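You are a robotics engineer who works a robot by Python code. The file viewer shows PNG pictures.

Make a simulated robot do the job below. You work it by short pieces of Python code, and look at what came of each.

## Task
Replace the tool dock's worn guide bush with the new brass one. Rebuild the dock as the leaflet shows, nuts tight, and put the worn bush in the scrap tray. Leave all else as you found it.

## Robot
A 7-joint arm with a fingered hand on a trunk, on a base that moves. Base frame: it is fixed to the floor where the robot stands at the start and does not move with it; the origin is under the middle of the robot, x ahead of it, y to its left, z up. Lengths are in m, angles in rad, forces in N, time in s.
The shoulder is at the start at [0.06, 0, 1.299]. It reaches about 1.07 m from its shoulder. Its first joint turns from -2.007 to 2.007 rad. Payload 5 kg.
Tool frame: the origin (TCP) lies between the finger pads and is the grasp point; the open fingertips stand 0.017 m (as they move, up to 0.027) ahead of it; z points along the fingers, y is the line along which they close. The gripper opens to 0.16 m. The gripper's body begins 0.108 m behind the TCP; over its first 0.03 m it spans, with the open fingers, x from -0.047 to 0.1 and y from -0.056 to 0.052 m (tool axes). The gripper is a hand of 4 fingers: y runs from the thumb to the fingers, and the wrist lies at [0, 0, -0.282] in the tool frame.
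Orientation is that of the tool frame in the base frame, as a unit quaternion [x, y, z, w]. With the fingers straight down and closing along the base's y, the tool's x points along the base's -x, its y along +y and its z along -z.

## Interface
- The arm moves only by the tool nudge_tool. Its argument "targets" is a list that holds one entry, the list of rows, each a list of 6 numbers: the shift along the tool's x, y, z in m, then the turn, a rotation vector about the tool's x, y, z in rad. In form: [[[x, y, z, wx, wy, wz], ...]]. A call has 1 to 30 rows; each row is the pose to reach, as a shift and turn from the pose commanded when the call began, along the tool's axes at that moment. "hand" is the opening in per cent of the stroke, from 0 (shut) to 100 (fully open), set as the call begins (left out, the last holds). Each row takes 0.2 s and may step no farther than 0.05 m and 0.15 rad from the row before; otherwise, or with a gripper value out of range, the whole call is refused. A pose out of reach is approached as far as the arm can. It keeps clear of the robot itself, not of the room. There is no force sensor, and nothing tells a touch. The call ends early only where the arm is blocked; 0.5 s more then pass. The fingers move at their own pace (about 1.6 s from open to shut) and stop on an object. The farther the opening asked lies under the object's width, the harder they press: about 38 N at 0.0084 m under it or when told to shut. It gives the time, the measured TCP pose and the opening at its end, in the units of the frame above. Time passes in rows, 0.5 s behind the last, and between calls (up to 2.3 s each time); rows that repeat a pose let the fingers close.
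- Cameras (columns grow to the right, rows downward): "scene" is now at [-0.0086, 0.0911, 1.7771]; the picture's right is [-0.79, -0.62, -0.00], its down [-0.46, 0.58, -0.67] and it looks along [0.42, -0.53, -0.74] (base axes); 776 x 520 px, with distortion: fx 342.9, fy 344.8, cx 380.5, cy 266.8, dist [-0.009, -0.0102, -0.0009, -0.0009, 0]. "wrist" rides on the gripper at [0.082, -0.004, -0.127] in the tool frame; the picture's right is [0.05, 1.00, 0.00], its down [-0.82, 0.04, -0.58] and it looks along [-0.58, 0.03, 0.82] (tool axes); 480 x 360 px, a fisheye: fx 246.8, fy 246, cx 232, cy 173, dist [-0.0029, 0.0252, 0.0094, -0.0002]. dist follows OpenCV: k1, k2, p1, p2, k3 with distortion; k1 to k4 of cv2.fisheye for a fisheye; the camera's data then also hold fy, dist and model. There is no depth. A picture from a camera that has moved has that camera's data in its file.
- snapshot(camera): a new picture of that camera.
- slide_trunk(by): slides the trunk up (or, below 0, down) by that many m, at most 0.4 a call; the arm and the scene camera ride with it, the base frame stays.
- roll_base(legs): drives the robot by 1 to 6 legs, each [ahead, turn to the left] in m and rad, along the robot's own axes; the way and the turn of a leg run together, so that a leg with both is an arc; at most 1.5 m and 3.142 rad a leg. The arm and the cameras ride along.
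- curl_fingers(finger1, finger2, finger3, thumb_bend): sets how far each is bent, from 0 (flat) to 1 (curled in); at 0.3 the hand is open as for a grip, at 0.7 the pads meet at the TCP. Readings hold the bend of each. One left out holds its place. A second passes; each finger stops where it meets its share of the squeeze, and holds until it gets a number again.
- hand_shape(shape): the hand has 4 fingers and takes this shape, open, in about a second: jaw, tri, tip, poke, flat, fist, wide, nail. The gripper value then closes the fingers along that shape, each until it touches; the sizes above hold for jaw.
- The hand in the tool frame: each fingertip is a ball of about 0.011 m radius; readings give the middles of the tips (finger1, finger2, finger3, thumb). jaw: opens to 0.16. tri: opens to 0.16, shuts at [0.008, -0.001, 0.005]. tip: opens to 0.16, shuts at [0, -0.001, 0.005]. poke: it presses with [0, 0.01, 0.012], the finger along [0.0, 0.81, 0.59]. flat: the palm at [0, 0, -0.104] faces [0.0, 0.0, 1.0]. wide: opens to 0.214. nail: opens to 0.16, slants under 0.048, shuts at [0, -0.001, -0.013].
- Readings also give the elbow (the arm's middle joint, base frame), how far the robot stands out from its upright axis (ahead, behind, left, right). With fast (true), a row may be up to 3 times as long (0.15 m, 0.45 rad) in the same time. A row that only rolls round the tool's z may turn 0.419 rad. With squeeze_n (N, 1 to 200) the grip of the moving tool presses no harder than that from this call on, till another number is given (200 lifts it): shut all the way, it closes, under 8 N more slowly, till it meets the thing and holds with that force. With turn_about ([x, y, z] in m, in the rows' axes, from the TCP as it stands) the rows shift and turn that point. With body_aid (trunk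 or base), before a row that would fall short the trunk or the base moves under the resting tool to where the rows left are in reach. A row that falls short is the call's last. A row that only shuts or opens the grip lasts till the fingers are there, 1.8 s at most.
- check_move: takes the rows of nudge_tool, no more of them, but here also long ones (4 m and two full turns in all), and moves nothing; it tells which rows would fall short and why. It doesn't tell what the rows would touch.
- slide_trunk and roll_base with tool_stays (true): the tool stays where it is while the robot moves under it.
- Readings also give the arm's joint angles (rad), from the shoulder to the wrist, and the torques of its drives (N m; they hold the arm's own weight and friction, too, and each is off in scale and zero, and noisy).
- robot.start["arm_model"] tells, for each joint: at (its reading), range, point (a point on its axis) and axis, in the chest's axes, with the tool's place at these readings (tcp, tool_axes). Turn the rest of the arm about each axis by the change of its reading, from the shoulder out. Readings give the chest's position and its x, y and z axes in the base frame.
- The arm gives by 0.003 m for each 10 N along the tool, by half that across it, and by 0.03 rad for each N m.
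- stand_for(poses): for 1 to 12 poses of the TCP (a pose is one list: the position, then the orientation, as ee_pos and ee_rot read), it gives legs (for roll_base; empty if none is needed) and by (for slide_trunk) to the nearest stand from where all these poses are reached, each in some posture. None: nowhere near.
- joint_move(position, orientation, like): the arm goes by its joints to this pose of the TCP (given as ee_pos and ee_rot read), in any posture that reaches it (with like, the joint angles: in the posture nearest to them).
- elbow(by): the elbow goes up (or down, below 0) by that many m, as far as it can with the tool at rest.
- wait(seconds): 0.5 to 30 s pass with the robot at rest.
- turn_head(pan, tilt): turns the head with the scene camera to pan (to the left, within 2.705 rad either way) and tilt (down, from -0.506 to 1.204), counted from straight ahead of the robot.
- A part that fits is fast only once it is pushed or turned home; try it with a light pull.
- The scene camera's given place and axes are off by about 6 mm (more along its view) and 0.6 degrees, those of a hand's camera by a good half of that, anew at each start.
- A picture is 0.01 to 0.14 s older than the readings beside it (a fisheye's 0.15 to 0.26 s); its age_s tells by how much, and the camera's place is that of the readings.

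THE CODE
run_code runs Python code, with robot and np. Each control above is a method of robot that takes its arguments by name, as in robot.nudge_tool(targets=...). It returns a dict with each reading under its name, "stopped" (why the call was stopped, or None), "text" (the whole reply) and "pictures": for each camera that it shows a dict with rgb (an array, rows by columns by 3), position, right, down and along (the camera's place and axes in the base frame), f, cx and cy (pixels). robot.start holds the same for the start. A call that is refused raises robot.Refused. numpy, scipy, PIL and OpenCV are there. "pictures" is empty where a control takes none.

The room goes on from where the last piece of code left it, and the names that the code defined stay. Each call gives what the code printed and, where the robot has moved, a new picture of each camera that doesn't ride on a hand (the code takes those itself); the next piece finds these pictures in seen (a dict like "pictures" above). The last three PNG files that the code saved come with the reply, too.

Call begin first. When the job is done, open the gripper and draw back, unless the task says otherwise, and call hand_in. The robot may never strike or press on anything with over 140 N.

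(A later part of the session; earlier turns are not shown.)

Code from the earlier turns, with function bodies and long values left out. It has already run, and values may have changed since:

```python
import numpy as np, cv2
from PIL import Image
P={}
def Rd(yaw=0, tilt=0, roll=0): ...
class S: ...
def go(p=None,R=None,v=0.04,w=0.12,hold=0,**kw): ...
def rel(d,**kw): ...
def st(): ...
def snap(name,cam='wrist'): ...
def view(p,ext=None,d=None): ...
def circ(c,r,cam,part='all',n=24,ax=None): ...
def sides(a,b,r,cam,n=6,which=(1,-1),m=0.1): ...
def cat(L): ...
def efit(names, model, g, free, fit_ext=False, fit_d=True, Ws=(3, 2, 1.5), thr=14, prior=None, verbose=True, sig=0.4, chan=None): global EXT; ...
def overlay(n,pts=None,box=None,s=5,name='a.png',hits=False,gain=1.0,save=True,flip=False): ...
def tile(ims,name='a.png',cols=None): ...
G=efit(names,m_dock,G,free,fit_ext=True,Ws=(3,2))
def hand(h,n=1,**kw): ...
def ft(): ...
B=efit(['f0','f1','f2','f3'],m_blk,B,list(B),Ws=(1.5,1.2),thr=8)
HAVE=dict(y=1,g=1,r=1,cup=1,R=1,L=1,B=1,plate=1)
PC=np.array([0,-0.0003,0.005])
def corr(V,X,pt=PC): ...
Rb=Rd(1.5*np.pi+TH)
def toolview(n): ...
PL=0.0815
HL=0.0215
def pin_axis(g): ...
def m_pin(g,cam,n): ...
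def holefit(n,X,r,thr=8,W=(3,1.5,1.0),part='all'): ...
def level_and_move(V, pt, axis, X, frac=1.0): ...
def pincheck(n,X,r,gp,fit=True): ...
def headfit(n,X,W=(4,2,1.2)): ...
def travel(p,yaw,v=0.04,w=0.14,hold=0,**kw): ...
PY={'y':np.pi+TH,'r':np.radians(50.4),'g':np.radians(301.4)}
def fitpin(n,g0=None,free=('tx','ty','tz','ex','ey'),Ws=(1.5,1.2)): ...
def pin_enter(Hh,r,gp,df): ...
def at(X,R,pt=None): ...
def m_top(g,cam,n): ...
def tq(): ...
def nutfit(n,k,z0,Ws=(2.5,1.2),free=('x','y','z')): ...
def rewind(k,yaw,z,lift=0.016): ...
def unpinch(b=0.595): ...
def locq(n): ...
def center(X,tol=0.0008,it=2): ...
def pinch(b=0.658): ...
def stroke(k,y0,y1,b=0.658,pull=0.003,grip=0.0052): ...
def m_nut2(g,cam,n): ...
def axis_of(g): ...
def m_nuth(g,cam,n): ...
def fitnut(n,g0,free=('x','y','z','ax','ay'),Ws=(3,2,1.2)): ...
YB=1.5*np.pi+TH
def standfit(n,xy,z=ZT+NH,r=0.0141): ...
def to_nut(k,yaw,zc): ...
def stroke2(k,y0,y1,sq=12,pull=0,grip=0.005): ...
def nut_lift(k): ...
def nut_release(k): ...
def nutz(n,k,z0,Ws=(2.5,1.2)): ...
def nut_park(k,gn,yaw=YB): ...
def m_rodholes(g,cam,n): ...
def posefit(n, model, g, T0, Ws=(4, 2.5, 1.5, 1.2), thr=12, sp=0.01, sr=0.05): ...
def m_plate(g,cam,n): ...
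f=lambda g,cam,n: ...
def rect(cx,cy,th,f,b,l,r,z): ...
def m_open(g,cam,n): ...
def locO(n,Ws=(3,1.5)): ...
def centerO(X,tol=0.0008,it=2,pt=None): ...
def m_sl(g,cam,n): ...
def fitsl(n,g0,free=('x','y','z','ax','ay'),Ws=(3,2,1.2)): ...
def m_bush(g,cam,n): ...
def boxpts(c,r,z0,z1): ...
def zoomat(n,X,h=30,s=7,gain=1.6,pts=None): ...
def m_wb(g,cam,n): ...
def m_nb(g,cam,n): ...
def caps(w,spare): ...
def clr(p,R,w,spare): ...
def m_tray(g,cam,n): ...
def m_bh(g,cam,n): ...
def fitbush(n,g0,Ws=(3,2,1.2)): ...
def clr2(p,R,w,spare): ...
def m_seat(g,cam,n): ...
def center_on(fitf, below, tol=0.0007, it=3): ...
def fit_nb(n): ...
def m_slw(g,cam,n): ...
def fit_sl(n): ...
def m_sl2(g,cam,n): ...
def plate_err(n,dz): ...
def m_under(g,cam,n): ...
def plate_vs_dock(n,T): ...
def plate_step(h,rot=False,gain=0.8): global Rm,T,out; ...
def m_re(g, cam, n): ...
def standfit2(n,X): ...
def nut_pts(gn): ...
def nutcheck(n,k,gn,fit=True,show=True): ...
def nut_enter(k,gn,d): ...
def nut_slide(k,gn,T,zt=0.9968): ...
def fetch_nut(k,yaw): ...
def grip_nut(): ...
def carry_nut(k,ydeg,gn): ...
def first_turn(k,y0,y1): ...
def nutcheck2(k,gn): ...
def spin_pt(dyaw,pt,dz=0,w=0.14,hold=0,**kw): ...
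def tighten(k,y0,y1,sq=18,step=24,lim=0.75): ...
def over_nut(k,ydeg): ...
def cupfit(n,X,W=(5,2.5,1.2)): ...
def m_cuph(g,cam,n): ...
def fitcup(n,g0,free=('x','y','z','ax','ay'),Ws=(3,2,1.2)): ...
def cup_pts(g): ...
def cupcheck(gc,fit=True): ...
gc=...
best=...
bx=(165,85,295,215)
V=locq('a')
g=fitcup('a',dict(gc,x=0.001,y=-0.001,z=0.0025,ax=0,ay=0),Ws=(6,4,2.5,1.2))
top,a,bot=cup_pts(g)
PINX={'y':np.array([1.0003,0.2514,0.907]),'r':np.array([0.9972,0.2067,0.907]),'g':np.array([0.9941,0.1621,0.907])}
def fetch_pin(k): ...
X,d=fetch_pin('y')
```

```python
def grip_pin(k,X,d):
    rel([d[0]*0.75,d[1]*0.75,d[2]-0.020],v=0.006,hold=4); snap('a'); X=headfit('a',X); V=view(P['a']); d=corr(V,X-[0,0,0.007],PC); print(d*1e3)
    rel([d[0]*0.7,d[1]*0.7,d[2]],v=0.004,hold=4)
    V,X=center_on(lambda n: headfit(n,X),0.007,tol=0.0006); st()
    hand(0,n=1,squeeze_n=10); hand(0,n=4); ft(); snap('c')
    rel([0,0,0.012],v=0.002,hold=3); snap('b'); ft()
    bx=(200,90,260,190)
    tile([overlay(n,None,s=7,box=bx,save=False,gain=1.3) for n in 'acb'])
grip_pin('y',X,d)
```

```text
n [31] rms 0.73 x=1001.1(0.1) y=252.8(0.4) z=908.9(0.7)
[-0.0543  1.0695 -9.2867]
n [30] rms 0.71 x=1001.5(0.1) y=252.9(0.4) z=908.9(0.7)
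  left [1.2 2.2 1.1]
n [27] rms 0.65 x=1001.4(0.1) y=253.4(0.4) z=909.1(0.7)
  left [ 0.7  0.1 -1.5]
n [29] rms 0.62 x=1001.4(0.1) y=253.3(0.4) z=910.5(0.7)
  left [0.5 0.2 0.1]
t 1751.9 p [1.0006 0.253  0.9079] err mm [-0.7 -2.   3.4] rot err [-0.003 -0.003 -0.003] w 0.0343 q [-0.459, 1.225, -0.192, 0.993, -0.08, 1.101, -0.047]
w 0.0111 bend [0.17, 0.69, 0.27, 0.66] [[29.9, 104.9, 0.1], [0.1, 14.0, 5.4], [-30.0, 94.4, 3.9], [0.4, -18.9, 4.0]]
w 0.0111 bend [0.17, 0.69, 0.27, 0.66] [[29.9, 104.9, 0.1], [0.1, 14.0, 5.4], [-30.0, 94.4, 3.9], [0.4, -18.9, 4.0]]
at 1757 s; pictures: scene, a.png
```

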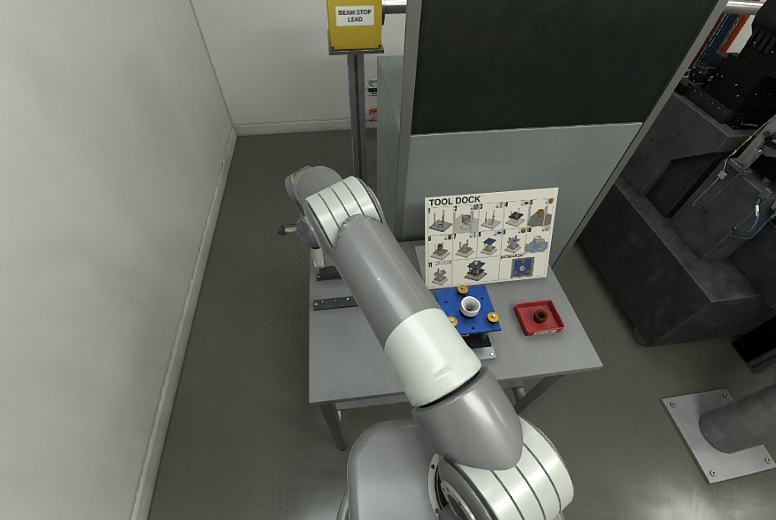

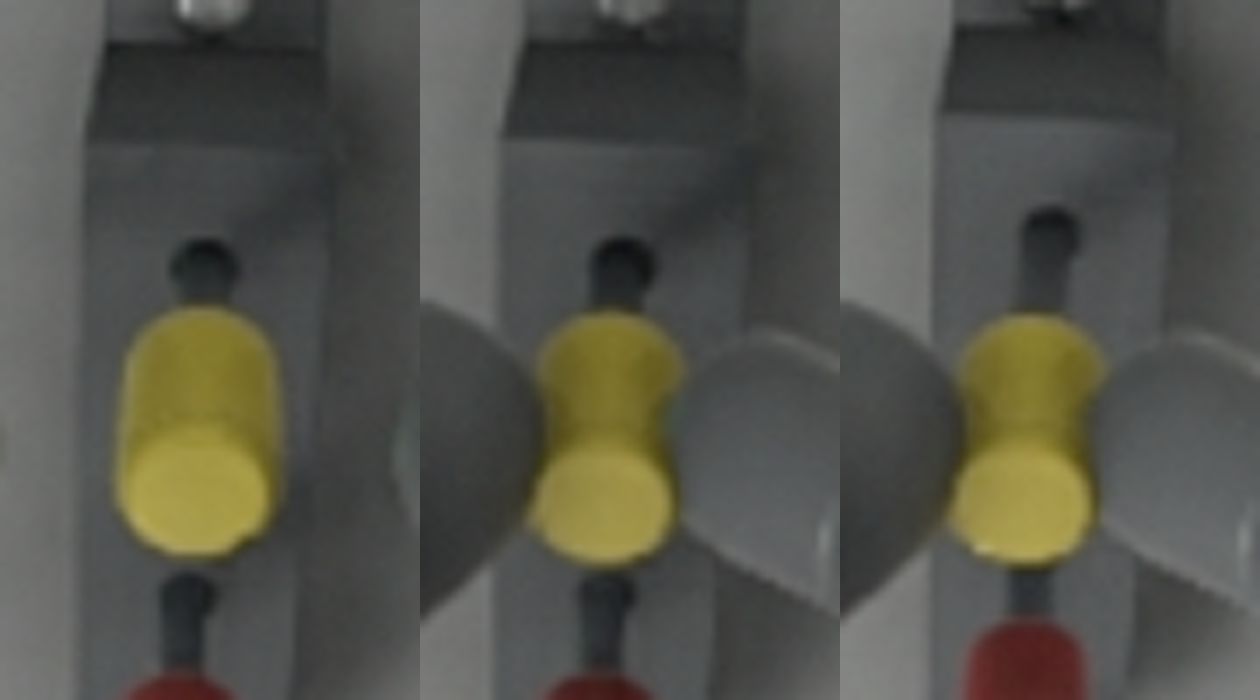

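```python
def lift_pin():
    rel([0,0,0.03],v=0.003,hold=1); rel([0,0,0.025],v=0.008,hold=4); snap('b'); ft()
    gp=fitpin('b',dict(tx=0,ty=-0.0005,tz=-0.002,ex=0,ey=-0.0005,sr=0.0026,er=0.002),Ws=(3,2,1.2)); print(pin_axis(gp))
    bx=(200,85,260,185)
    tile([overlay('b',None,s=7,box=bx,save=False,gain=1.5),overlay('b_T',m_pin(gp,view(P['b_T'])['position'],'b')[0],s=7,box=bx,save=False,gain=1.5)])
    return gp
gp=lift_pin()
```

```text
w 0.0 bend [0.27, 0.71, 0.27, 0.7] [[29.4, 94.0, 3.9], [-0.1, 6.1, 6.1], [-30.2, 93.9, 4.4], [0.4, -11.8, 4.6]]
n [13] rms 0.74 tx=-0.1(0.5) ty=-3.1(0.2) tz=-2.3(0.7) ex=-1.9(0.4) ey=0.5(0.3)
(array([-0.0001, -0.0031, -0.0023]), array([-0.0221,  0.0441,  0.9988]))
at 1762 s; pictures: scene, a.png
```

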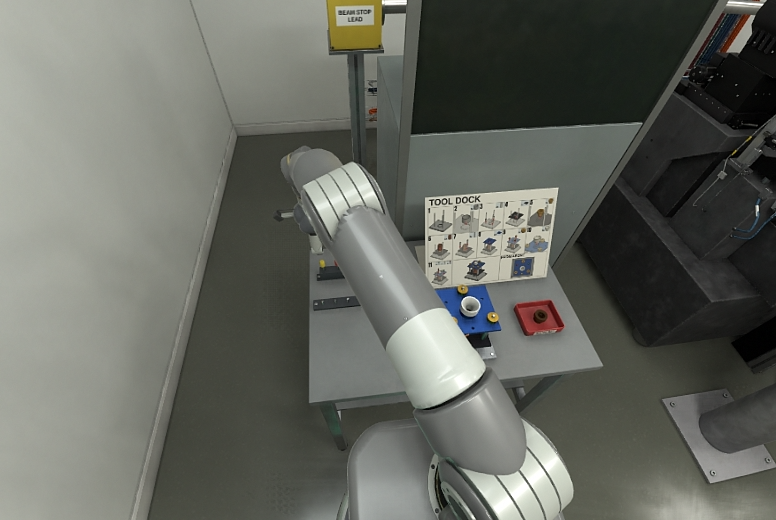

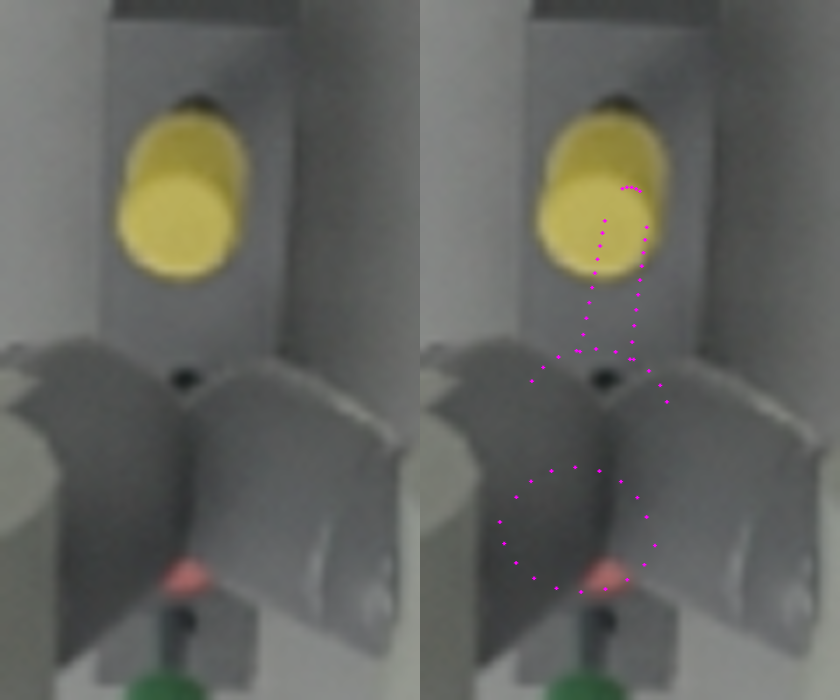

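```python
hand(22,n=3)
Xm=np.array([1.0,0.235,0.907])
names=[]
for i,dy in enumerate((-70,0,70)):
    y=YB+np.radians(dy); travel(at(Xm+[0,0,0.045],Rd(y)),y,v=0.02,hold=5); snap('h%d'%i); names.append('h%d'%i)
def m_heads(g,cam,n):
    L=[]; a=np.array([0,0,-1.])
    for k in 'yrg':
        top=np.array([g[k+'x'],g[k+'y'],g['z']])
        L+=[circ(top+a*0.0005,g['r']-0.0002,cam,'far',10),circ(top+a*HL,g['r'],cam,'near',10),sides(top+a*0.002,top+a*0.02,g['r'],cam,6)]
    return cat(L)
gh=dict(z=0.907,r=0.007)
for k in 'yrg': gh[k+'x'],gh[k+'y']=PINX[k][:2]
gh=efit(names,m_heads,gh,list(gh),Ws=(5,3,2,1.2),thr=8); print([np.round(P[n]['d']*1e3,1) for n in names])
tile([zoomat(n,Xm-[0,0.03,0.01],h=85,s=3,gain=1.3,pts=m_heads(gh,view(P[n])['position'],n)[0]) for n in names])
```

```text
n [83, 89, 81] rms 0.63 z=905.8(1.0) r=7.2(0.1) yx=999.5(0.4) yy=253.7(0.4) rx=997.2(0.4) ry=206.9(0.5) gx=993.7(0.4) gy=162.9(0.7)
[array([ 0.5, -0.1, -0.2,  0.5,  0. ,  1.3]), array([-0.3, -0.1,  0.3,  0.9,  0.8, -0.6]), array([-0.2,  0.1, -0.1,  0.6,  0.5, -0.7])]
at 1773 s; pictures: scene, a.png
```

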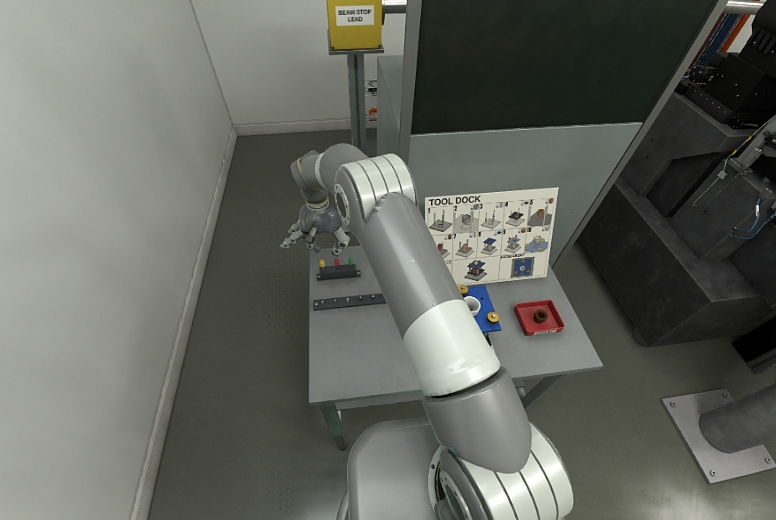

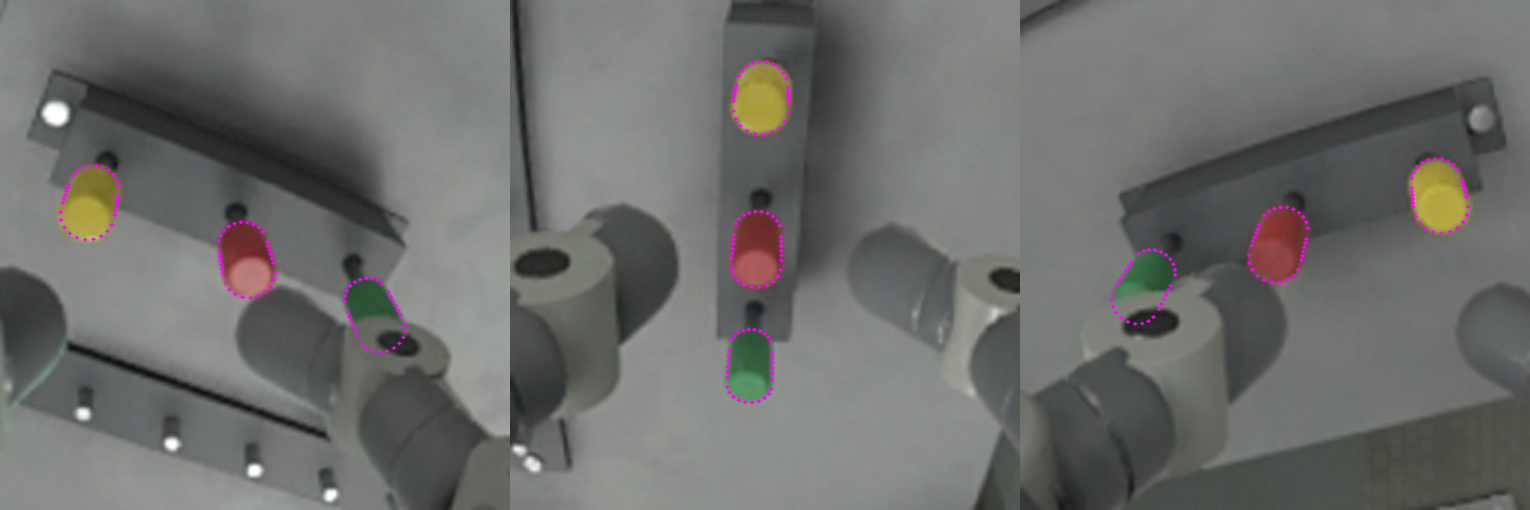

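```python
HZ=0.9062
def headfit2(n,X,W=(4,2,1.2)):
    def f(g,cam,n):
        top=np.array([g['x'],g['y'],HZ]); a=np.array([0,0,-1.])
        return cat([circ(top+a*0.0005,0.0070,cam,'far',10),circ(top+a*HL,0.0072,cam,'near',10),sides(top+a*0.002,top+a*0.02,0.0072,cam,6)])
    g=efit([n],f,dict(x=X[0],y=X[1]),['x','y'],fit_d=False,Ws=W,thr=8); return np.array([g['x'],g['y'],HZ])
for k in 'yrg': PINX[k]=np.array([gh[k+'x'],gh[k+'y'],HZ])
def grip_pin(k):
    X=PINX[k].copy()
    travel(at(X+[0,0,0.04],Rb),YB,v=0.02)
    go(at(X+[0,0,0.006],Rb),Rb,v=0.008,hold=4); snap('a'); X=headfit2('a',X); V=view(P['a']); d=corr(V,X-[0,0,0.0075],PC); print(d*1e3)
    rel([d[0]*0.7,d[1]*0.7,d[2]],v=0.004,hold=4)
    V,X=center_on(lambda n: headfit2(n,X),0.0075,tol=0.0006); st(); print('vs triangulated',(X-PINX[k])*1e3)
    hand(0,n=1,squeeze_n=10); hand(0,n=4); ft(); snap('c')
    rel([0,0,0.012],v=0.002,hold=3); snap('b'); ft(); st()
    bx=(200,90,260,190)
    tile([overlay(n,None,s=7,box=bx,save=False,gain=1.3) for n in 'acb'])
grip_pin('y')
```

```text
n [27] rms 0.74 x=999.4(0.1) y=253.8(0.1)
[  1.2815   0.3238 -13.4213]
n [29] rms 0.80 x=1000.1(0.1) y=254.3(0.1)
  left [ 1.6  1.  -1.2]
n [29] rms 0.82 x=1000.4(0.1) y=254.2(0.1)
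  left [ 0.3  0.6 -0.2]
n [31] rms 0.68 x=1000.3(0.1) y=254.2(0.1)
  left [-0.6  0.3 -0.8]
n [30] rms 0.74 x=1000.4(0.1) y=253.9(0.1)
  left [-0.6 -0.1 -0.6]
t 1782.7 p [1.0019 0.255  0.9039] err mm [ 0.2 -0.3  1.7] rot err [ 0.     0.003 -0.003] w 0.0347 q [-0.454, 1.23, -0.183, 0.986, -0.082, 1.105, -0.047]
vs triangulated [0.8649 0.227  0.    ]
w 0.0117 bend [0.26, 0.68, 0.25, 0.67] [[29.5, 95.4, 3.7], [0.4, 15.4, 6.1], [-29.5, 97.4, 4.0], [-0.5, -17.9, 4.1]]
w 0.0117 bend [0.27, 0.68, 0.27, 0.67] [[29.4, 94.7, 4.0], [0.4, 15.4, 6.1], [-30.2, 94.9, 4.7], [-0.5, -17.9, 4.1]]
t 1788.2 p [1.0004 0.2551 0.9154] err mm [-1.3 -0.2  1.2] rot err [ 0.     0.003 -0.003] w 0.0117 q [-0.457, 1.21, -0.185, 0.998, -0.087, 1.115, -0.049]
at 1788 s; pictures: scene, a.png
```

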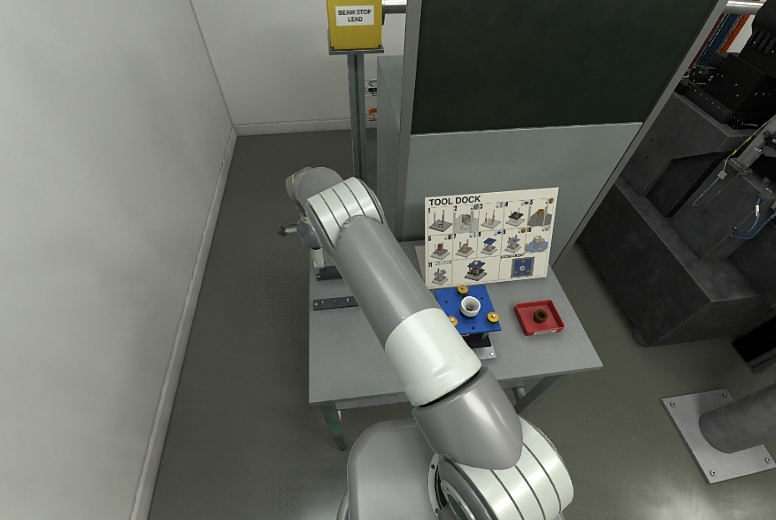

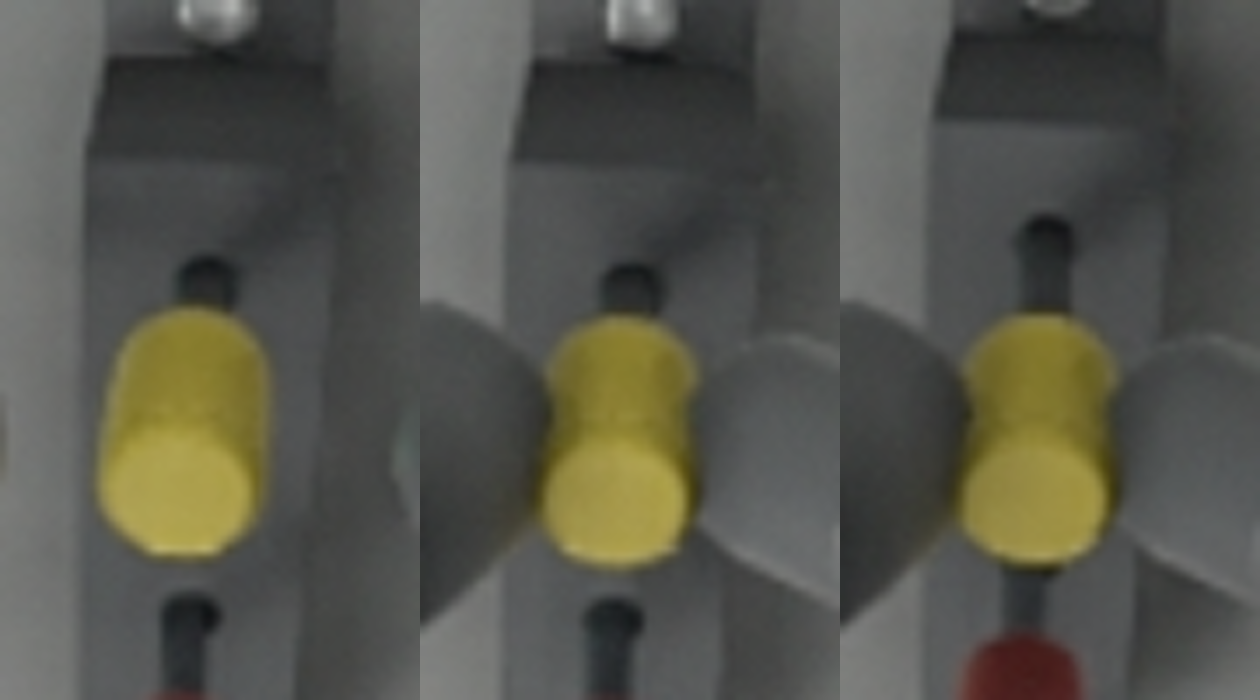

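```python
def lift_pin(i):
    Hb=np.array([B['x%d'%i],B['y%d'%i]]); w0=S.r['width']
    for j in range(4):
        c=(S.p+S.R.apply(PC))[:2]; dd=np.clip((Hb+[0.0003,0.0004]-c)*0.6,-0.0015,0.0015)
        rel([dd[0],dd[1],0.008],v=0.002,hold=1); print(np.round(S.p*1e3,1),S.r['width'])
        assert S.r['width']>0.003
    rel([0,0,0.025],v=0.008,hold=4); snap('b'); ft()
    gp=fitpin('b',dict(tx=0,ty=-0.0005,tz=-0.002,ex=0,ey=-0.0005,sr=0.0026,er=0.002),Ws=(3,2,1.2)); print(pin_axis(gp))
    bx=(200,85,260,185)
    tile([overlay('b',None,s=7,box=bx,save=False,gain=1.5),overlay('b_T',m_pin(gp,view(P['b_T'])['position'],'b')[0],s=7,box=bx,save=False,gain=1.5)])
    return gp
gp=lift_pin(1)
```

```text
[1001.   252.9  923.9] 0.0117
[1000.8  252.   930.4] 0.0117
[1001.   251.7  939. ] 0.0117
[1001.9  250.1  948. ] 0.0117
w 0.0117 bend [0.27, 0.68, 0.27, 0.67] [[29.4, 94.7, 4.0], [0.4, 15.4, 6.1], [-30.2, 94.9, 4.7], [-0.5, -17.9, 4.1]]
n [43] rms 0.74 tx=-0.2(0.4) ty=0.6(0.1) tz=-2.6(0.7) ex=-0.3(0.7) ey=-0.6(0.2)
(array([-0.0002,  0.0006, -0.0026]), array([-0.0007, -0.0141,  0.9999]))
at 1796 s; pictures: scene, a.png
```

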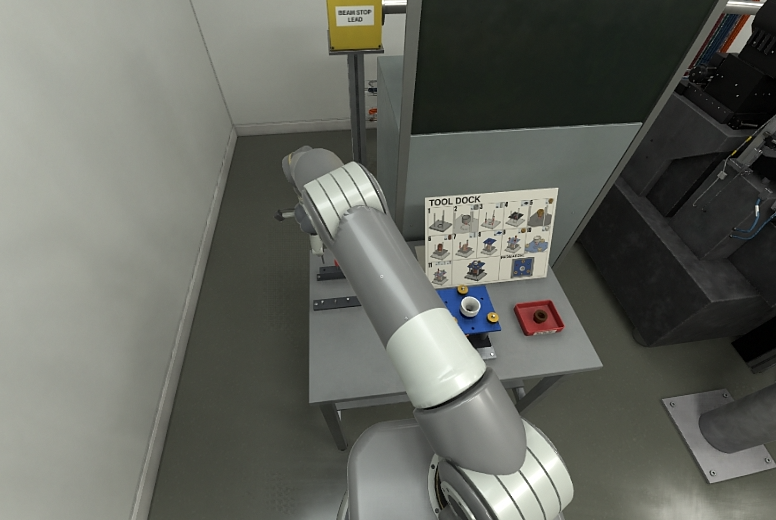

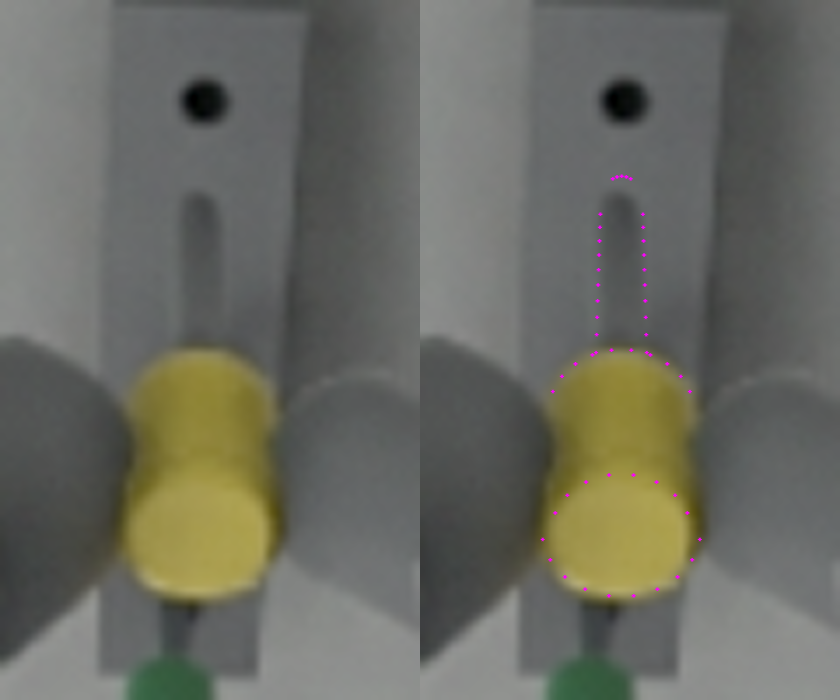

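```python
def pincheck2(k,gp,fit=True):
    snap('a'); V=locq('a')
    if fit: gp=fitpin('a',gp,Ws=(2.5,1.5,1.2))
    else: toolview('a')
    X=np.array([G[k+'x'],G[k+'y'],G['pz']]); top,a=pin_axis(gp); tip=V['tp']+V['tR'].apply(top+a*PL)
    Hh=holefit('a',X,0.0036,W=(2,1.2)) if tip[2]-X[2]>0.012 else X
    print('hole-model',np.round((Hh-X)*1e3,1),'tip->model hole',np.round((X-tip)*1e3,1),'in tool',np.round(V['tR'].inv().apply(X-tip)*1e3,1),'axis',np.round(V['tR'].apply(a),3),'w',S.r['width'])
    bx=(205,85,255,180)
    tile([overlay('a',None,s=8,box=bx,save=False,gain=1.3),overlay('a_T',m_pin(gp,view(P['a_T'])['position'],'a')[0],s=8,box=bx,save=False,gain=1.3),overlay('a',circ(X,0.0036,V['position'],n=12)[0],s=8,box=bx,save=False,gain=1.3)])
    return gp,X-tip,V,Hh
def carry_pin(k,gp):
    rel([0,0,1.135-S.cp[2]],v=0.025); y=PY[k]
    travel([0.80,0.08,1.135],(S.yaw+y)/2,v=0.03,w=0.12); X=np.array([G[k+'x'],G[k+'y'],G['pz']]); top,a=pin_axis(gp)
    p=at(X,Rd(y),top+a*PL); travel([p[0],p[1],1.135],y,v=0.03,w=0.12)
    go(p+[0,0,0.022],v=0.012,hold=5); st()
    out=pincheck2(k,gp); overlay('a',m_top(G,out[2]['position'],'a')[0],box=(0,0,480,360),s=2,name='b.png'); return out
gp['ex']=-0.002
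gp,df,V,Hh=carry_pin('y',gp)
```

```text
t 1804.4 p [ 0.6522 -0.1091  1.0747] err mm [-1.7  1.1 -0.3] rot err [-0.004  0.    -0.001] w 0.0117 q [-0.318, 0.298, -0.742, 2.328, 0.159, 0.719, 0.686]
n [48] rms 0.63 tx=-0.7(0.4) ty=0.9(0.1) tz=-2.6(0.6) ex=-2.9(0.3) ey=-1.9(0.1)
n [16] rms 0.34 x=652.4(0.2) y=-109.9(0.2)
hole-model [ 0.5 -0.4  0. ] tip->model hole [  3.4  -2.4 -22.8] in tool [ 3.6  2.2 22.8] axis [-0.028  0.035 -0.999] w 0.0117
at 1804 s; pictures: scene, a.png, b.png
```

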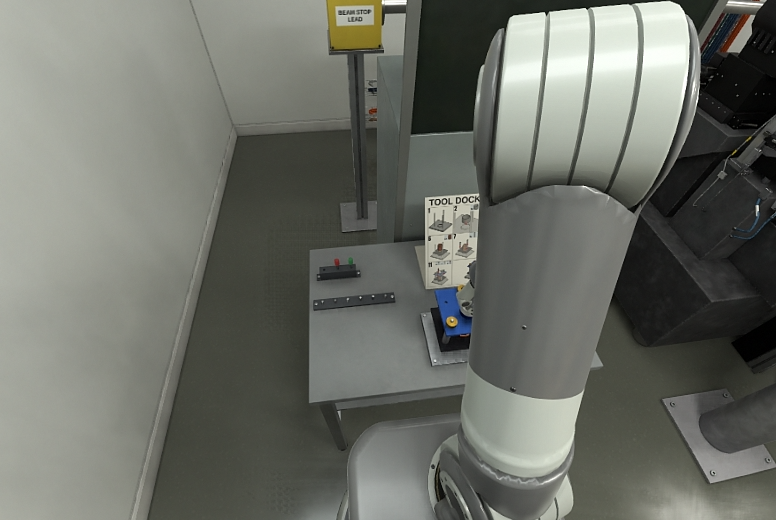

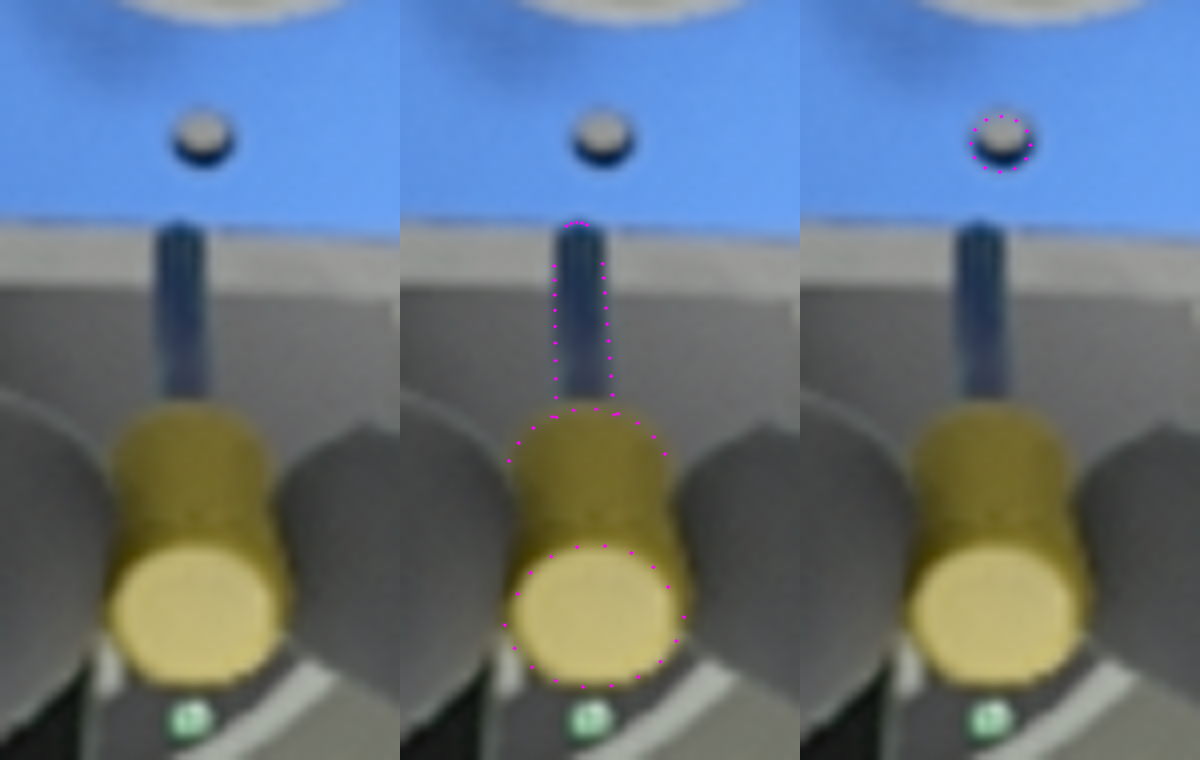

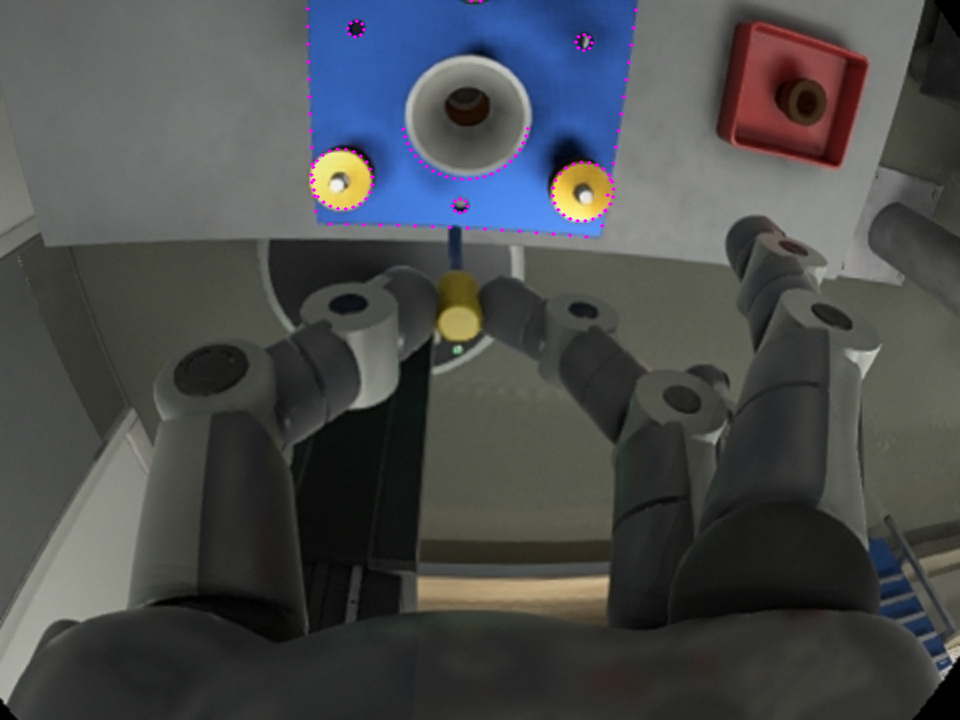

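```python
def level_pin(gp,V,Hh,h=0.012):
    top,a=pin_axis(gp); p,R=level_and_move(V,top+a*PL,a,Hh+[0,0,h]); go(p,R,v=0.003,w=0.015,hold=5)
    gp,Hh,df,V=pincheck('b',Hh,0.0036,gp); return gp,Hh,df,V
gp,Hh,df,V=level_pin(gp,V,Hh)
Hh,df=pin_enter(Hh,0.0036,gp,df); st()
```

```text
n [49] rms 0.59 tx=-0.6(0.4) ty=1.0(0.1) tz=-2.5(0.6) ex=-2.1(0.3) ey=-1.8(0.1)
n [14] rms 0.42 x=652.0(0.2) y=-110.0(0.2)
hole [ 0.652  -0.11    0.9742] tip [ 0.6544 -0.1117  0.9873] diff [ -2.3552   1.6887 -13.138 ] in tool [-2.8512 -1.9238 13.0068] axis [ 0.0109  0.0019 -0.9999]
n [12] rms 0.46 x=652.2(0.2) y=-110.2(0.2)
hole [ 0.6522 -0.1102  0.9742] tip [ 0.6528 -0.1099  0.9812] diff [-0.617  -0.2423 -7.0471] in tool [-0.805   0.0586  7.032 ] axis [ 0.0108  0.0007 -0.9999]
n [7] rms 0.49 x=651.2(0.4) y=-109.9(0.2)
hole [ 0.6512 -0.1099  0.9742] tip [ 0.6525 -0.1102  0.9768] diff [-1.3474  0.2613 -2.5923] in tool [-1.4378 -0.2477  2.5446] axis [ 0.0108  0.0012 -0.9999]
n [13] rms 0.60 x=652.9(0.2) y=-110.1(0.2)
hole [ 0.6529 -0.1101  0.9742] tip [ 0.6507 -0.1102  0.9763] diff [ 2.1365  0.0968 -2.1195] in tool [ 2.0607 -0.3153  2.1727] axis [ 0.0112  0.0003 -0.9999]
n [11] rms 0.65 x=650.0(0.2) y=-109.8(0.2)
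hole [ 0.65   -0.1098  0.9742] tip [ 0.6529 -0.1094  0.976 ] diff [-2.972  -0.4165 -1.8188] in tool [-2.9871  0.5688  1.7516] axis [ 0.0105  0.0018 -0.9999]
n [9] rms 0.70 x=649.2(0.2) y=-109.9(0.2)
hole [ 0.6492 -0.1099  0.9742] tip [ 0.6515 -0.1102  0.9765] diff [-2.2814  0.2581 -2.3769] in tool [-2.3644 -0.1725  2.3023] axis [ 0.0117  0.0011 -0.9999]
not aligned
t 1813.0 p [ 0.6512 -0.1092  1.0556] err mm [-0.7  0.1  1.4] rot err [ 0.002 -0.    -0.001] w 0.011 q [-0.298, 0.326, -0.705, 2.368, 0.244, 0.595, 0.682]
at 1813 s; pictures: scene, a.png
```

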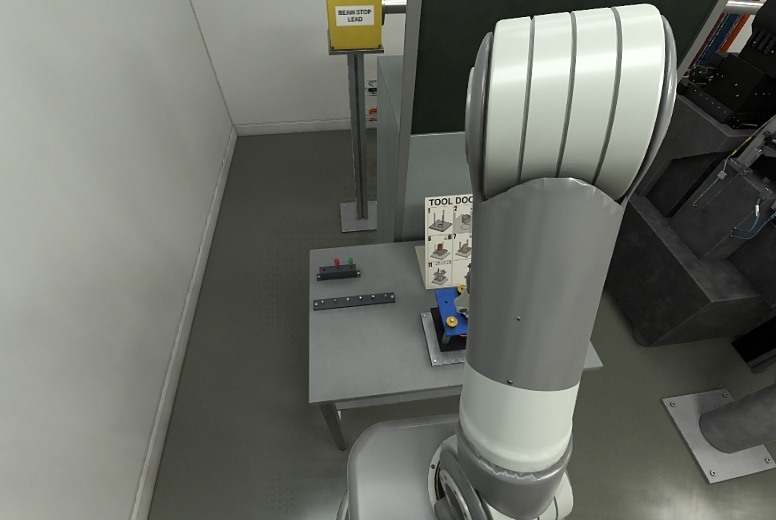

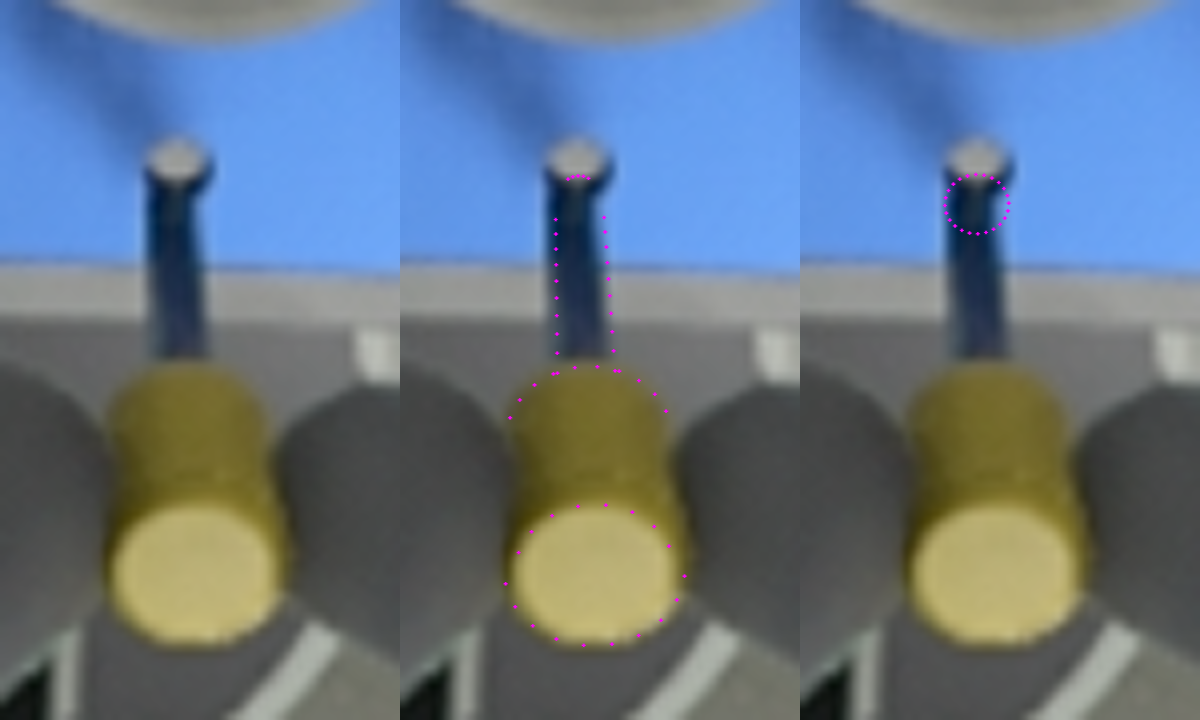

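```python
G2=efit(['a'],m_top,G,['yx','yy','gx','gy','rx','ry','ux','uy'],Ws=(3,1.5,1.2)); print({k:round((G2[k]-G[k])*1e3,1) for k in ['yx','yy','gx','gy','rx','ry','ux','uy']})
for k_ in ['yx','yy','ux','uy']: G[k_]=G2[k_]
rel([0,0,0.002],hold=3); gp,df,V,Hh=pincheck2('y',gp)
for it in range(4):
    if np.linalg.norm(df[:2])<0.0006: break
    rel([df[0]*0.6,df[1]*0.6,0],hold=4); gp,df,V,Hh=pincheck2('y',gp)
```

```text
n [129] rms 0.71 yx=652.8(0.2) yy=-110.2(0.3) gx=733.0(0.3) gy=-164.3(0.3) rx=739.9(0.2) ry=-66.3(0.2) ux=701.8(0.1) uy=-114.1(0.1)
{'yx': np.float64(0.9), 'yy': np.float64(-0.6), 'gx': np.float64(0.9), 'gy': np.float64(0.9), 'rx': np.float64(0.8), 'ry': np.float64(-0.8), 'ux': np.float64(1.7), 'uy': np.float64(-1.5)}
n [49] rms 0.62 tx=-0.7(0.4) ty=1.0(0.1) tz=-2.3(0.6) ex=-2.2(0.3) ey=-2.9(0.1)
hole-model [0. 0. 0.] tip->model hole [ 1.  -1.  -4.8] in tool [1.  0.8 4.9] axis [ 0.011  0.019 -1.   ] w 0.011
n [49] rms 0.63 tx=-0.7(0.4) ty=1.1(0.1) tz=-2.2(0.6) ex=-2.1(0.3) ey=-2.9(0.1)
hole-model [0. 0. 0.] tip->model hole [ 1.3 -1.  -5.3] in tool [1.2 0.8 5.4] axis [ 0.011  0.019 -1.   ] w 0.011
n [48] rms 0.69 tx=-0.7(0.4) ty=0.9(0.1) tz=-2.2(0.6) ex=-2.7(0.3) ey=-2.8(0.1)
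hole-model [0. 0. 0.] tip->model hole [ 0.1  0.7 -5.2] in tool [-0.1 -0.8  5.2] axis [ 0.005  0.016 -1.   ] w 0.011
n [47] rms 0.68 tx=-0.7(0.4) ty=1.0(0.1) tz=-2.2(0.6) ex=-2.8(0.3) ey=-2.7(0.1)
hole-model [0. 0. 0.] tip->model hole [ 0.2 -0.3 -5.1] in tool [0.  0.2 5.1] axis [ 0.003  0.017 -1.   ] w 0.011
at 1817 s; pictures: scene, a.png
```

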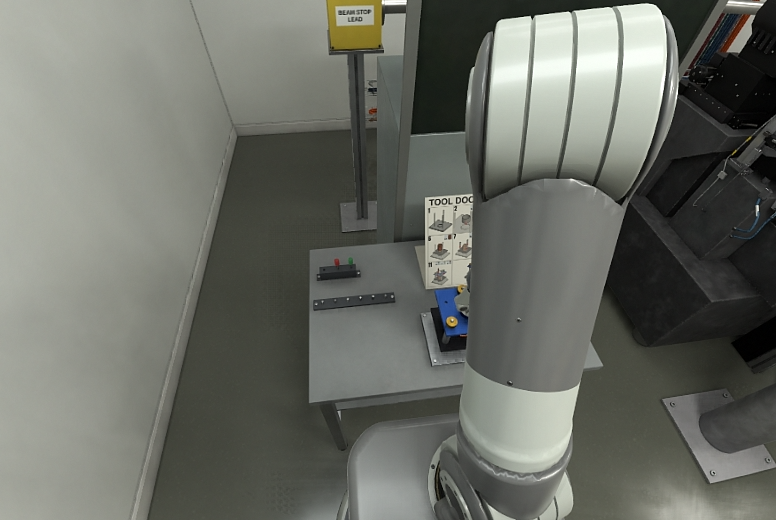

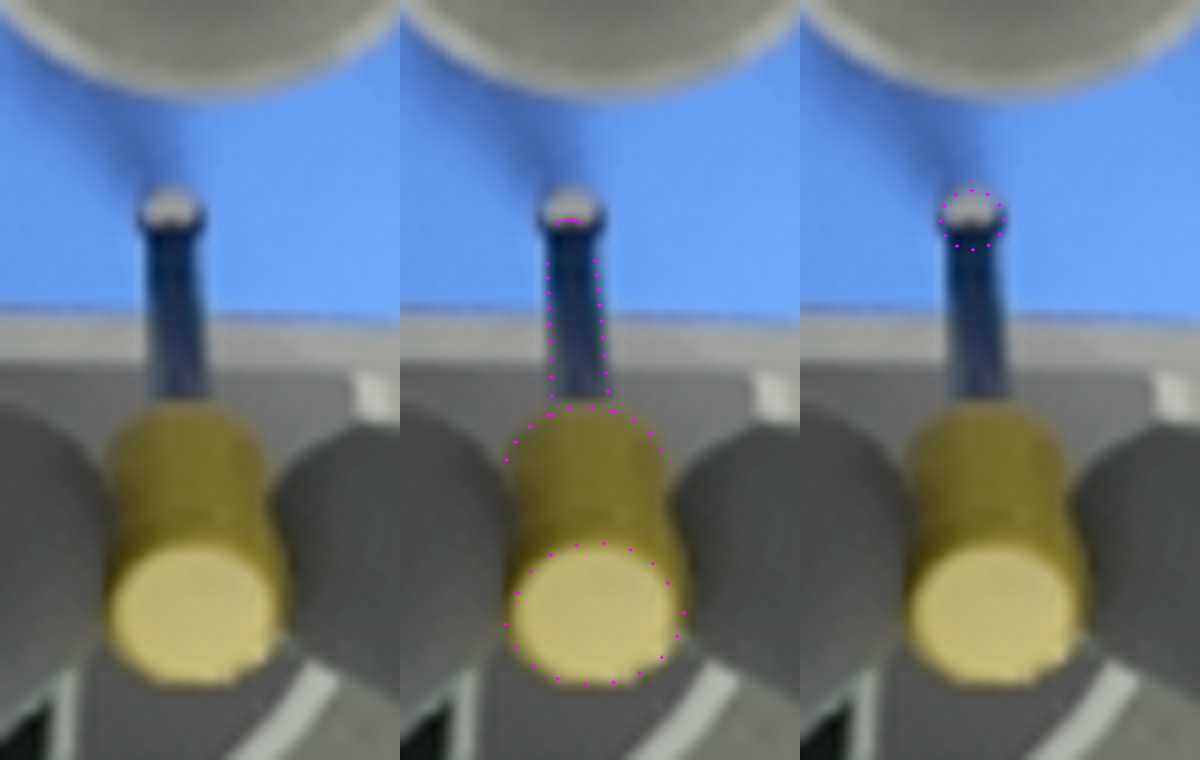

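```python
def m_head(g,cam,n):
    top,a=pin_axis(g)
    return cat([circ(top+a*0.0005,0.0068,cam,'far',10,a),circ(top,0.0060,cam,'near',8,a),circ(top+a*HL,0.0070,cam,'near',10,a)])
def pin_in(k,gp):
    snap('a'); V=locq('a'); t=toolview('a'); g=efit([t],m_head,gp,['ty','tz'],fit_d=False,Ws=(3,1.5),thr=5,verbose=False)
    top,a=pin_axis(g); T=V['tp']+V['tR'].apply(top); X=np.array([G[k+'x'],G[k+'y']])
    print('head top z %.4f'%T[2],'off',np.round((X-T[:2])*1e3,1),'tz %.1f ty %.1f'%(g['tz']*1e3,g['ty']*1e3),'w',S.r['width'])
    return g,T,V
def show_pin(): tile([overlay('a',None,s=7,box=(180,90,280,190),save=False,gain=1.3)])
g,T,V=pin_in('y',gp)
rel([0,0,-0.011],v=0.0015,hold=3); g,T,V=pin_in('y',gp); show_pin()
```

```text
head top z 1.0606 off [0.4 1. ] tz -2.1 ty 0.9 w 0.011
head top z 1.0509 off [ 0.  -1.6] tz -3.4 ty -0.7 w 0.0093
at 1820 s; pictures: scene, a.png
```

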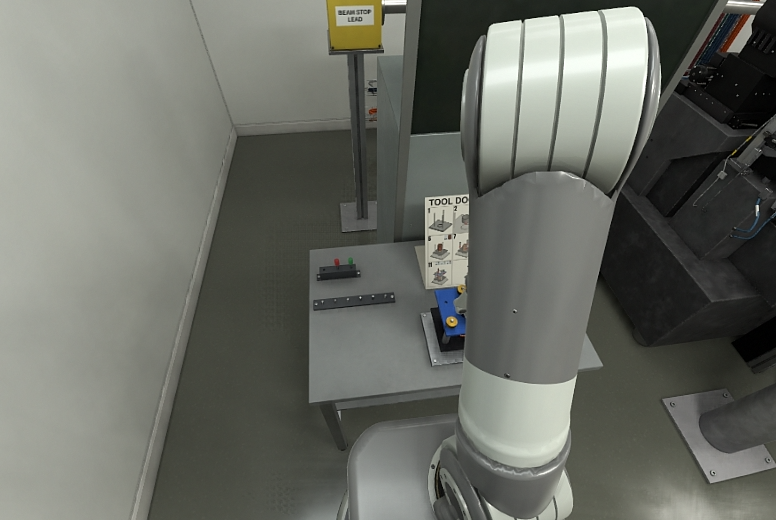

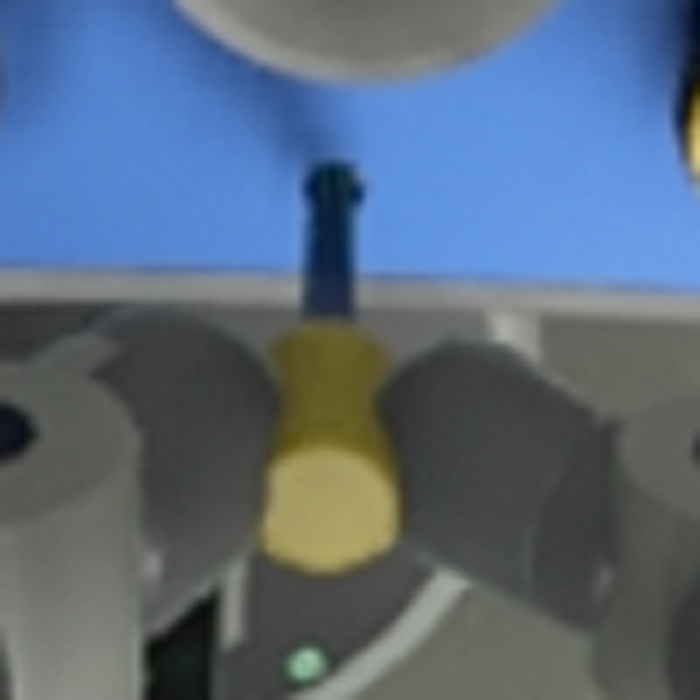

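```python
def pin_down(k,gp,g,T,V):
    X=np.array([G[k+'x'],G[k+'y']])
    for it in range(9):
        pz=(V['tp']+V['tR'].apply(PC))[2]
        dz=max(0.9965-T[2],0.9898-pz,-0.010)
        if dz>-0.0008 or S.r['width']<0.002: break
        dd=np.clip((X-T[:2])*0.5,-0.0012,0.0012); rel([dd[0],dd[1],dz],v=0.002,hold=3); g,T,V=pin_in(k,g)
        if g['tz']<-0.009: break
    show_pin(); st(); return g,T,V
g,T,V=pin_down('y',gp,g,T,V)
```

```text
head top z 1.0408 off [ 0.3 -0.1] tz -4.1 ty -0.8 w 0.009
head top z 1.0313 off [ 0.9 -0.5] tz -4.1 ty -0.7 w 0.0089
head top z 1.0210 off [0.6 1. ] tz -4.0 ty -0.7 w 0.0089
head top z 1.0109 off [0.1 0.1] tz -4.6 ty -0.5 w 0.009
head top z 1.0005 off [-0.1 -1.1] tz -4.4 ty -0.4 w 0.009
head top z 0.9996 off [ 0.2 -0.5] tz -4.6 ty -0.6 w 0.009
t 1830.1 p [ 0.6534 -0.1114  0.9948] err mm [-1.  -0.1  0.8] rot err [ 0.002 -0.    -0.001] w 0.009 q [-0.12, 0.475, -0.513, 2.367, 0.49, 0.433, 0.545]
at 1830 s; pictures: scene, a.png
```

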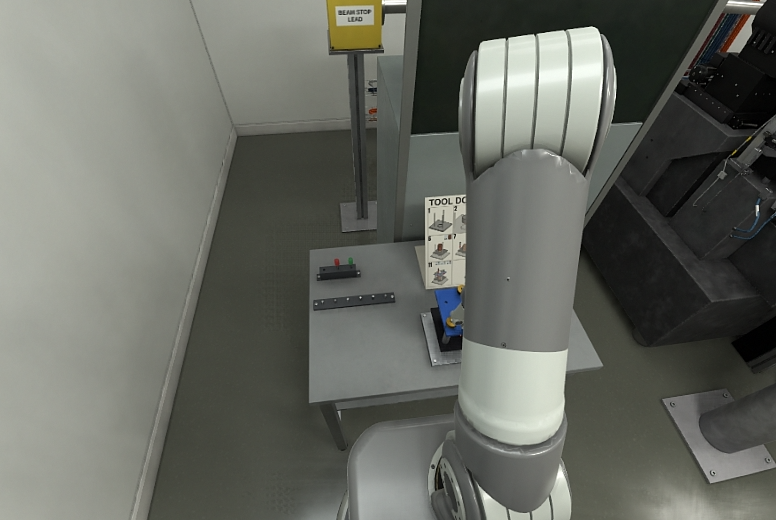

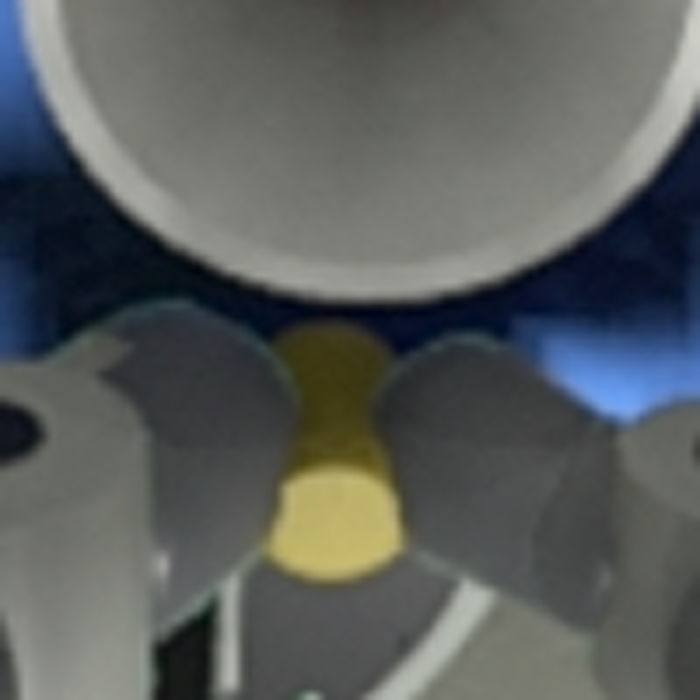

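```python
def release_pin(k):
    hand(18,n=4); HAVE[k]=1; rel([0,0,0.012],v=0.004,hold=1); rel([0,0,0.02],v=0.01,hold=4); snap('a'); V=locq('a'); P[k+'_back']=P['a']
    X=np.array([G[k+'x'],G[k+'y'],G['hz']])
    def f(g,cam,n):
        top=np.array([g['x'],g['y'],g['z']]); a=np.array([0,0,-1.])
        return cat([circ(top+a*0.0005,0.0070,cam,'far',10),circ(top+a*HL,0.0072,cam,'near',10),sides(top+a*0.002,top+a*0.02,0.0072,cam,6)])
    g=efit(['a'],f,dict(x=X[0],y=X[1],z=X[2]),['x','y','z'],fit_d=False,Ws=(3,1.5),thr=8,prior={'x':0.0004,'y':0.0004})
    overlay('a',np.vstack([m_top(G,V['position'],'a')[0],f(dict(x=X[0],y=X[1],z=X[2]),V['position'],'a')[0]]),box=(80,0,400,240),s=3,name='b.png')
release_pin('y')
def over_block(k):
    rel([0,0,1.11-S.cp[2]],v=0.03); hand(22,n=1,squeeze_n=10); X=PINX[k]
    travel([0.80,0.08,1.11],(S.yaw+YB)/2,v=0.03); travel(at([X[0],X[1],1.03],Rb),YB,v=0.03)
over_block('r'); grip_pin('r')
```

```text
n [31] rms 0.48 x=652.9(0.3) y=-110.0(0.1) z=997.1(0.7)
n [30] rms 0.65 x=998.1(0.1) y=206.9(0.1)
[  0.5781   2.1671 -15.1155]
n [29] rms 0.70 x=997.2(0.1) y=207.1(0.1)
  left [-0.4  0.2  0.9]
n [29] rms 0.66 x=996.5(0.1) y=206.3(0.1)
  left [-0.1 -0.8 -1.5]
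n [30] rms 0.78 x=997.2(0.1) y=206.7(0.1)
  left [ 0.  -0.5  1.1]
n [31] rms 0.74 x=998.2(0.1) y=206.5(0.1)
  left [ 0.  -0.5 -1.3]
t 1850.5 p [0.999  0.2069 0.9041] err mm [ 1.5 -0.7  1.6] rot err [ 0.001 -0.001 -0.003] w 0.0359 q [-0.403, 1.187, -0.194, 1.084, -0.047, 1.04, -0.11]
vs triangulated [ 1.0631 -0.3525  0.    ]
w 0.0117 bend [0.26, 0.69, 0.27, 0.66] [[30.1, 95.9, 3.9], [-0.7, 14.4, 6.4], [-30.2, 94.3, 5.1], [0.1, -18.4, 3.9]]
w 0.0119 bend [0.27, 0.69, 0.27, 0.66] [[29.8, 93.3, 4.9], [-0.7, 14.4, 6.4], [-30.2, 94.3, 5.1], [0.1, -18.4, 3.9]]
t 1855.4 p [0.998  0.2061 0.9149] err mm [ 0.5 -1.5  0.4] rot err [ 0.001 -0.001 -0.003] w 0.0119 q [-0.405, 1.164, -0.195, 1.098, -0.052, 1.049, -0.113]
at 1855 s; pictures: scene, b.png, a.png
```

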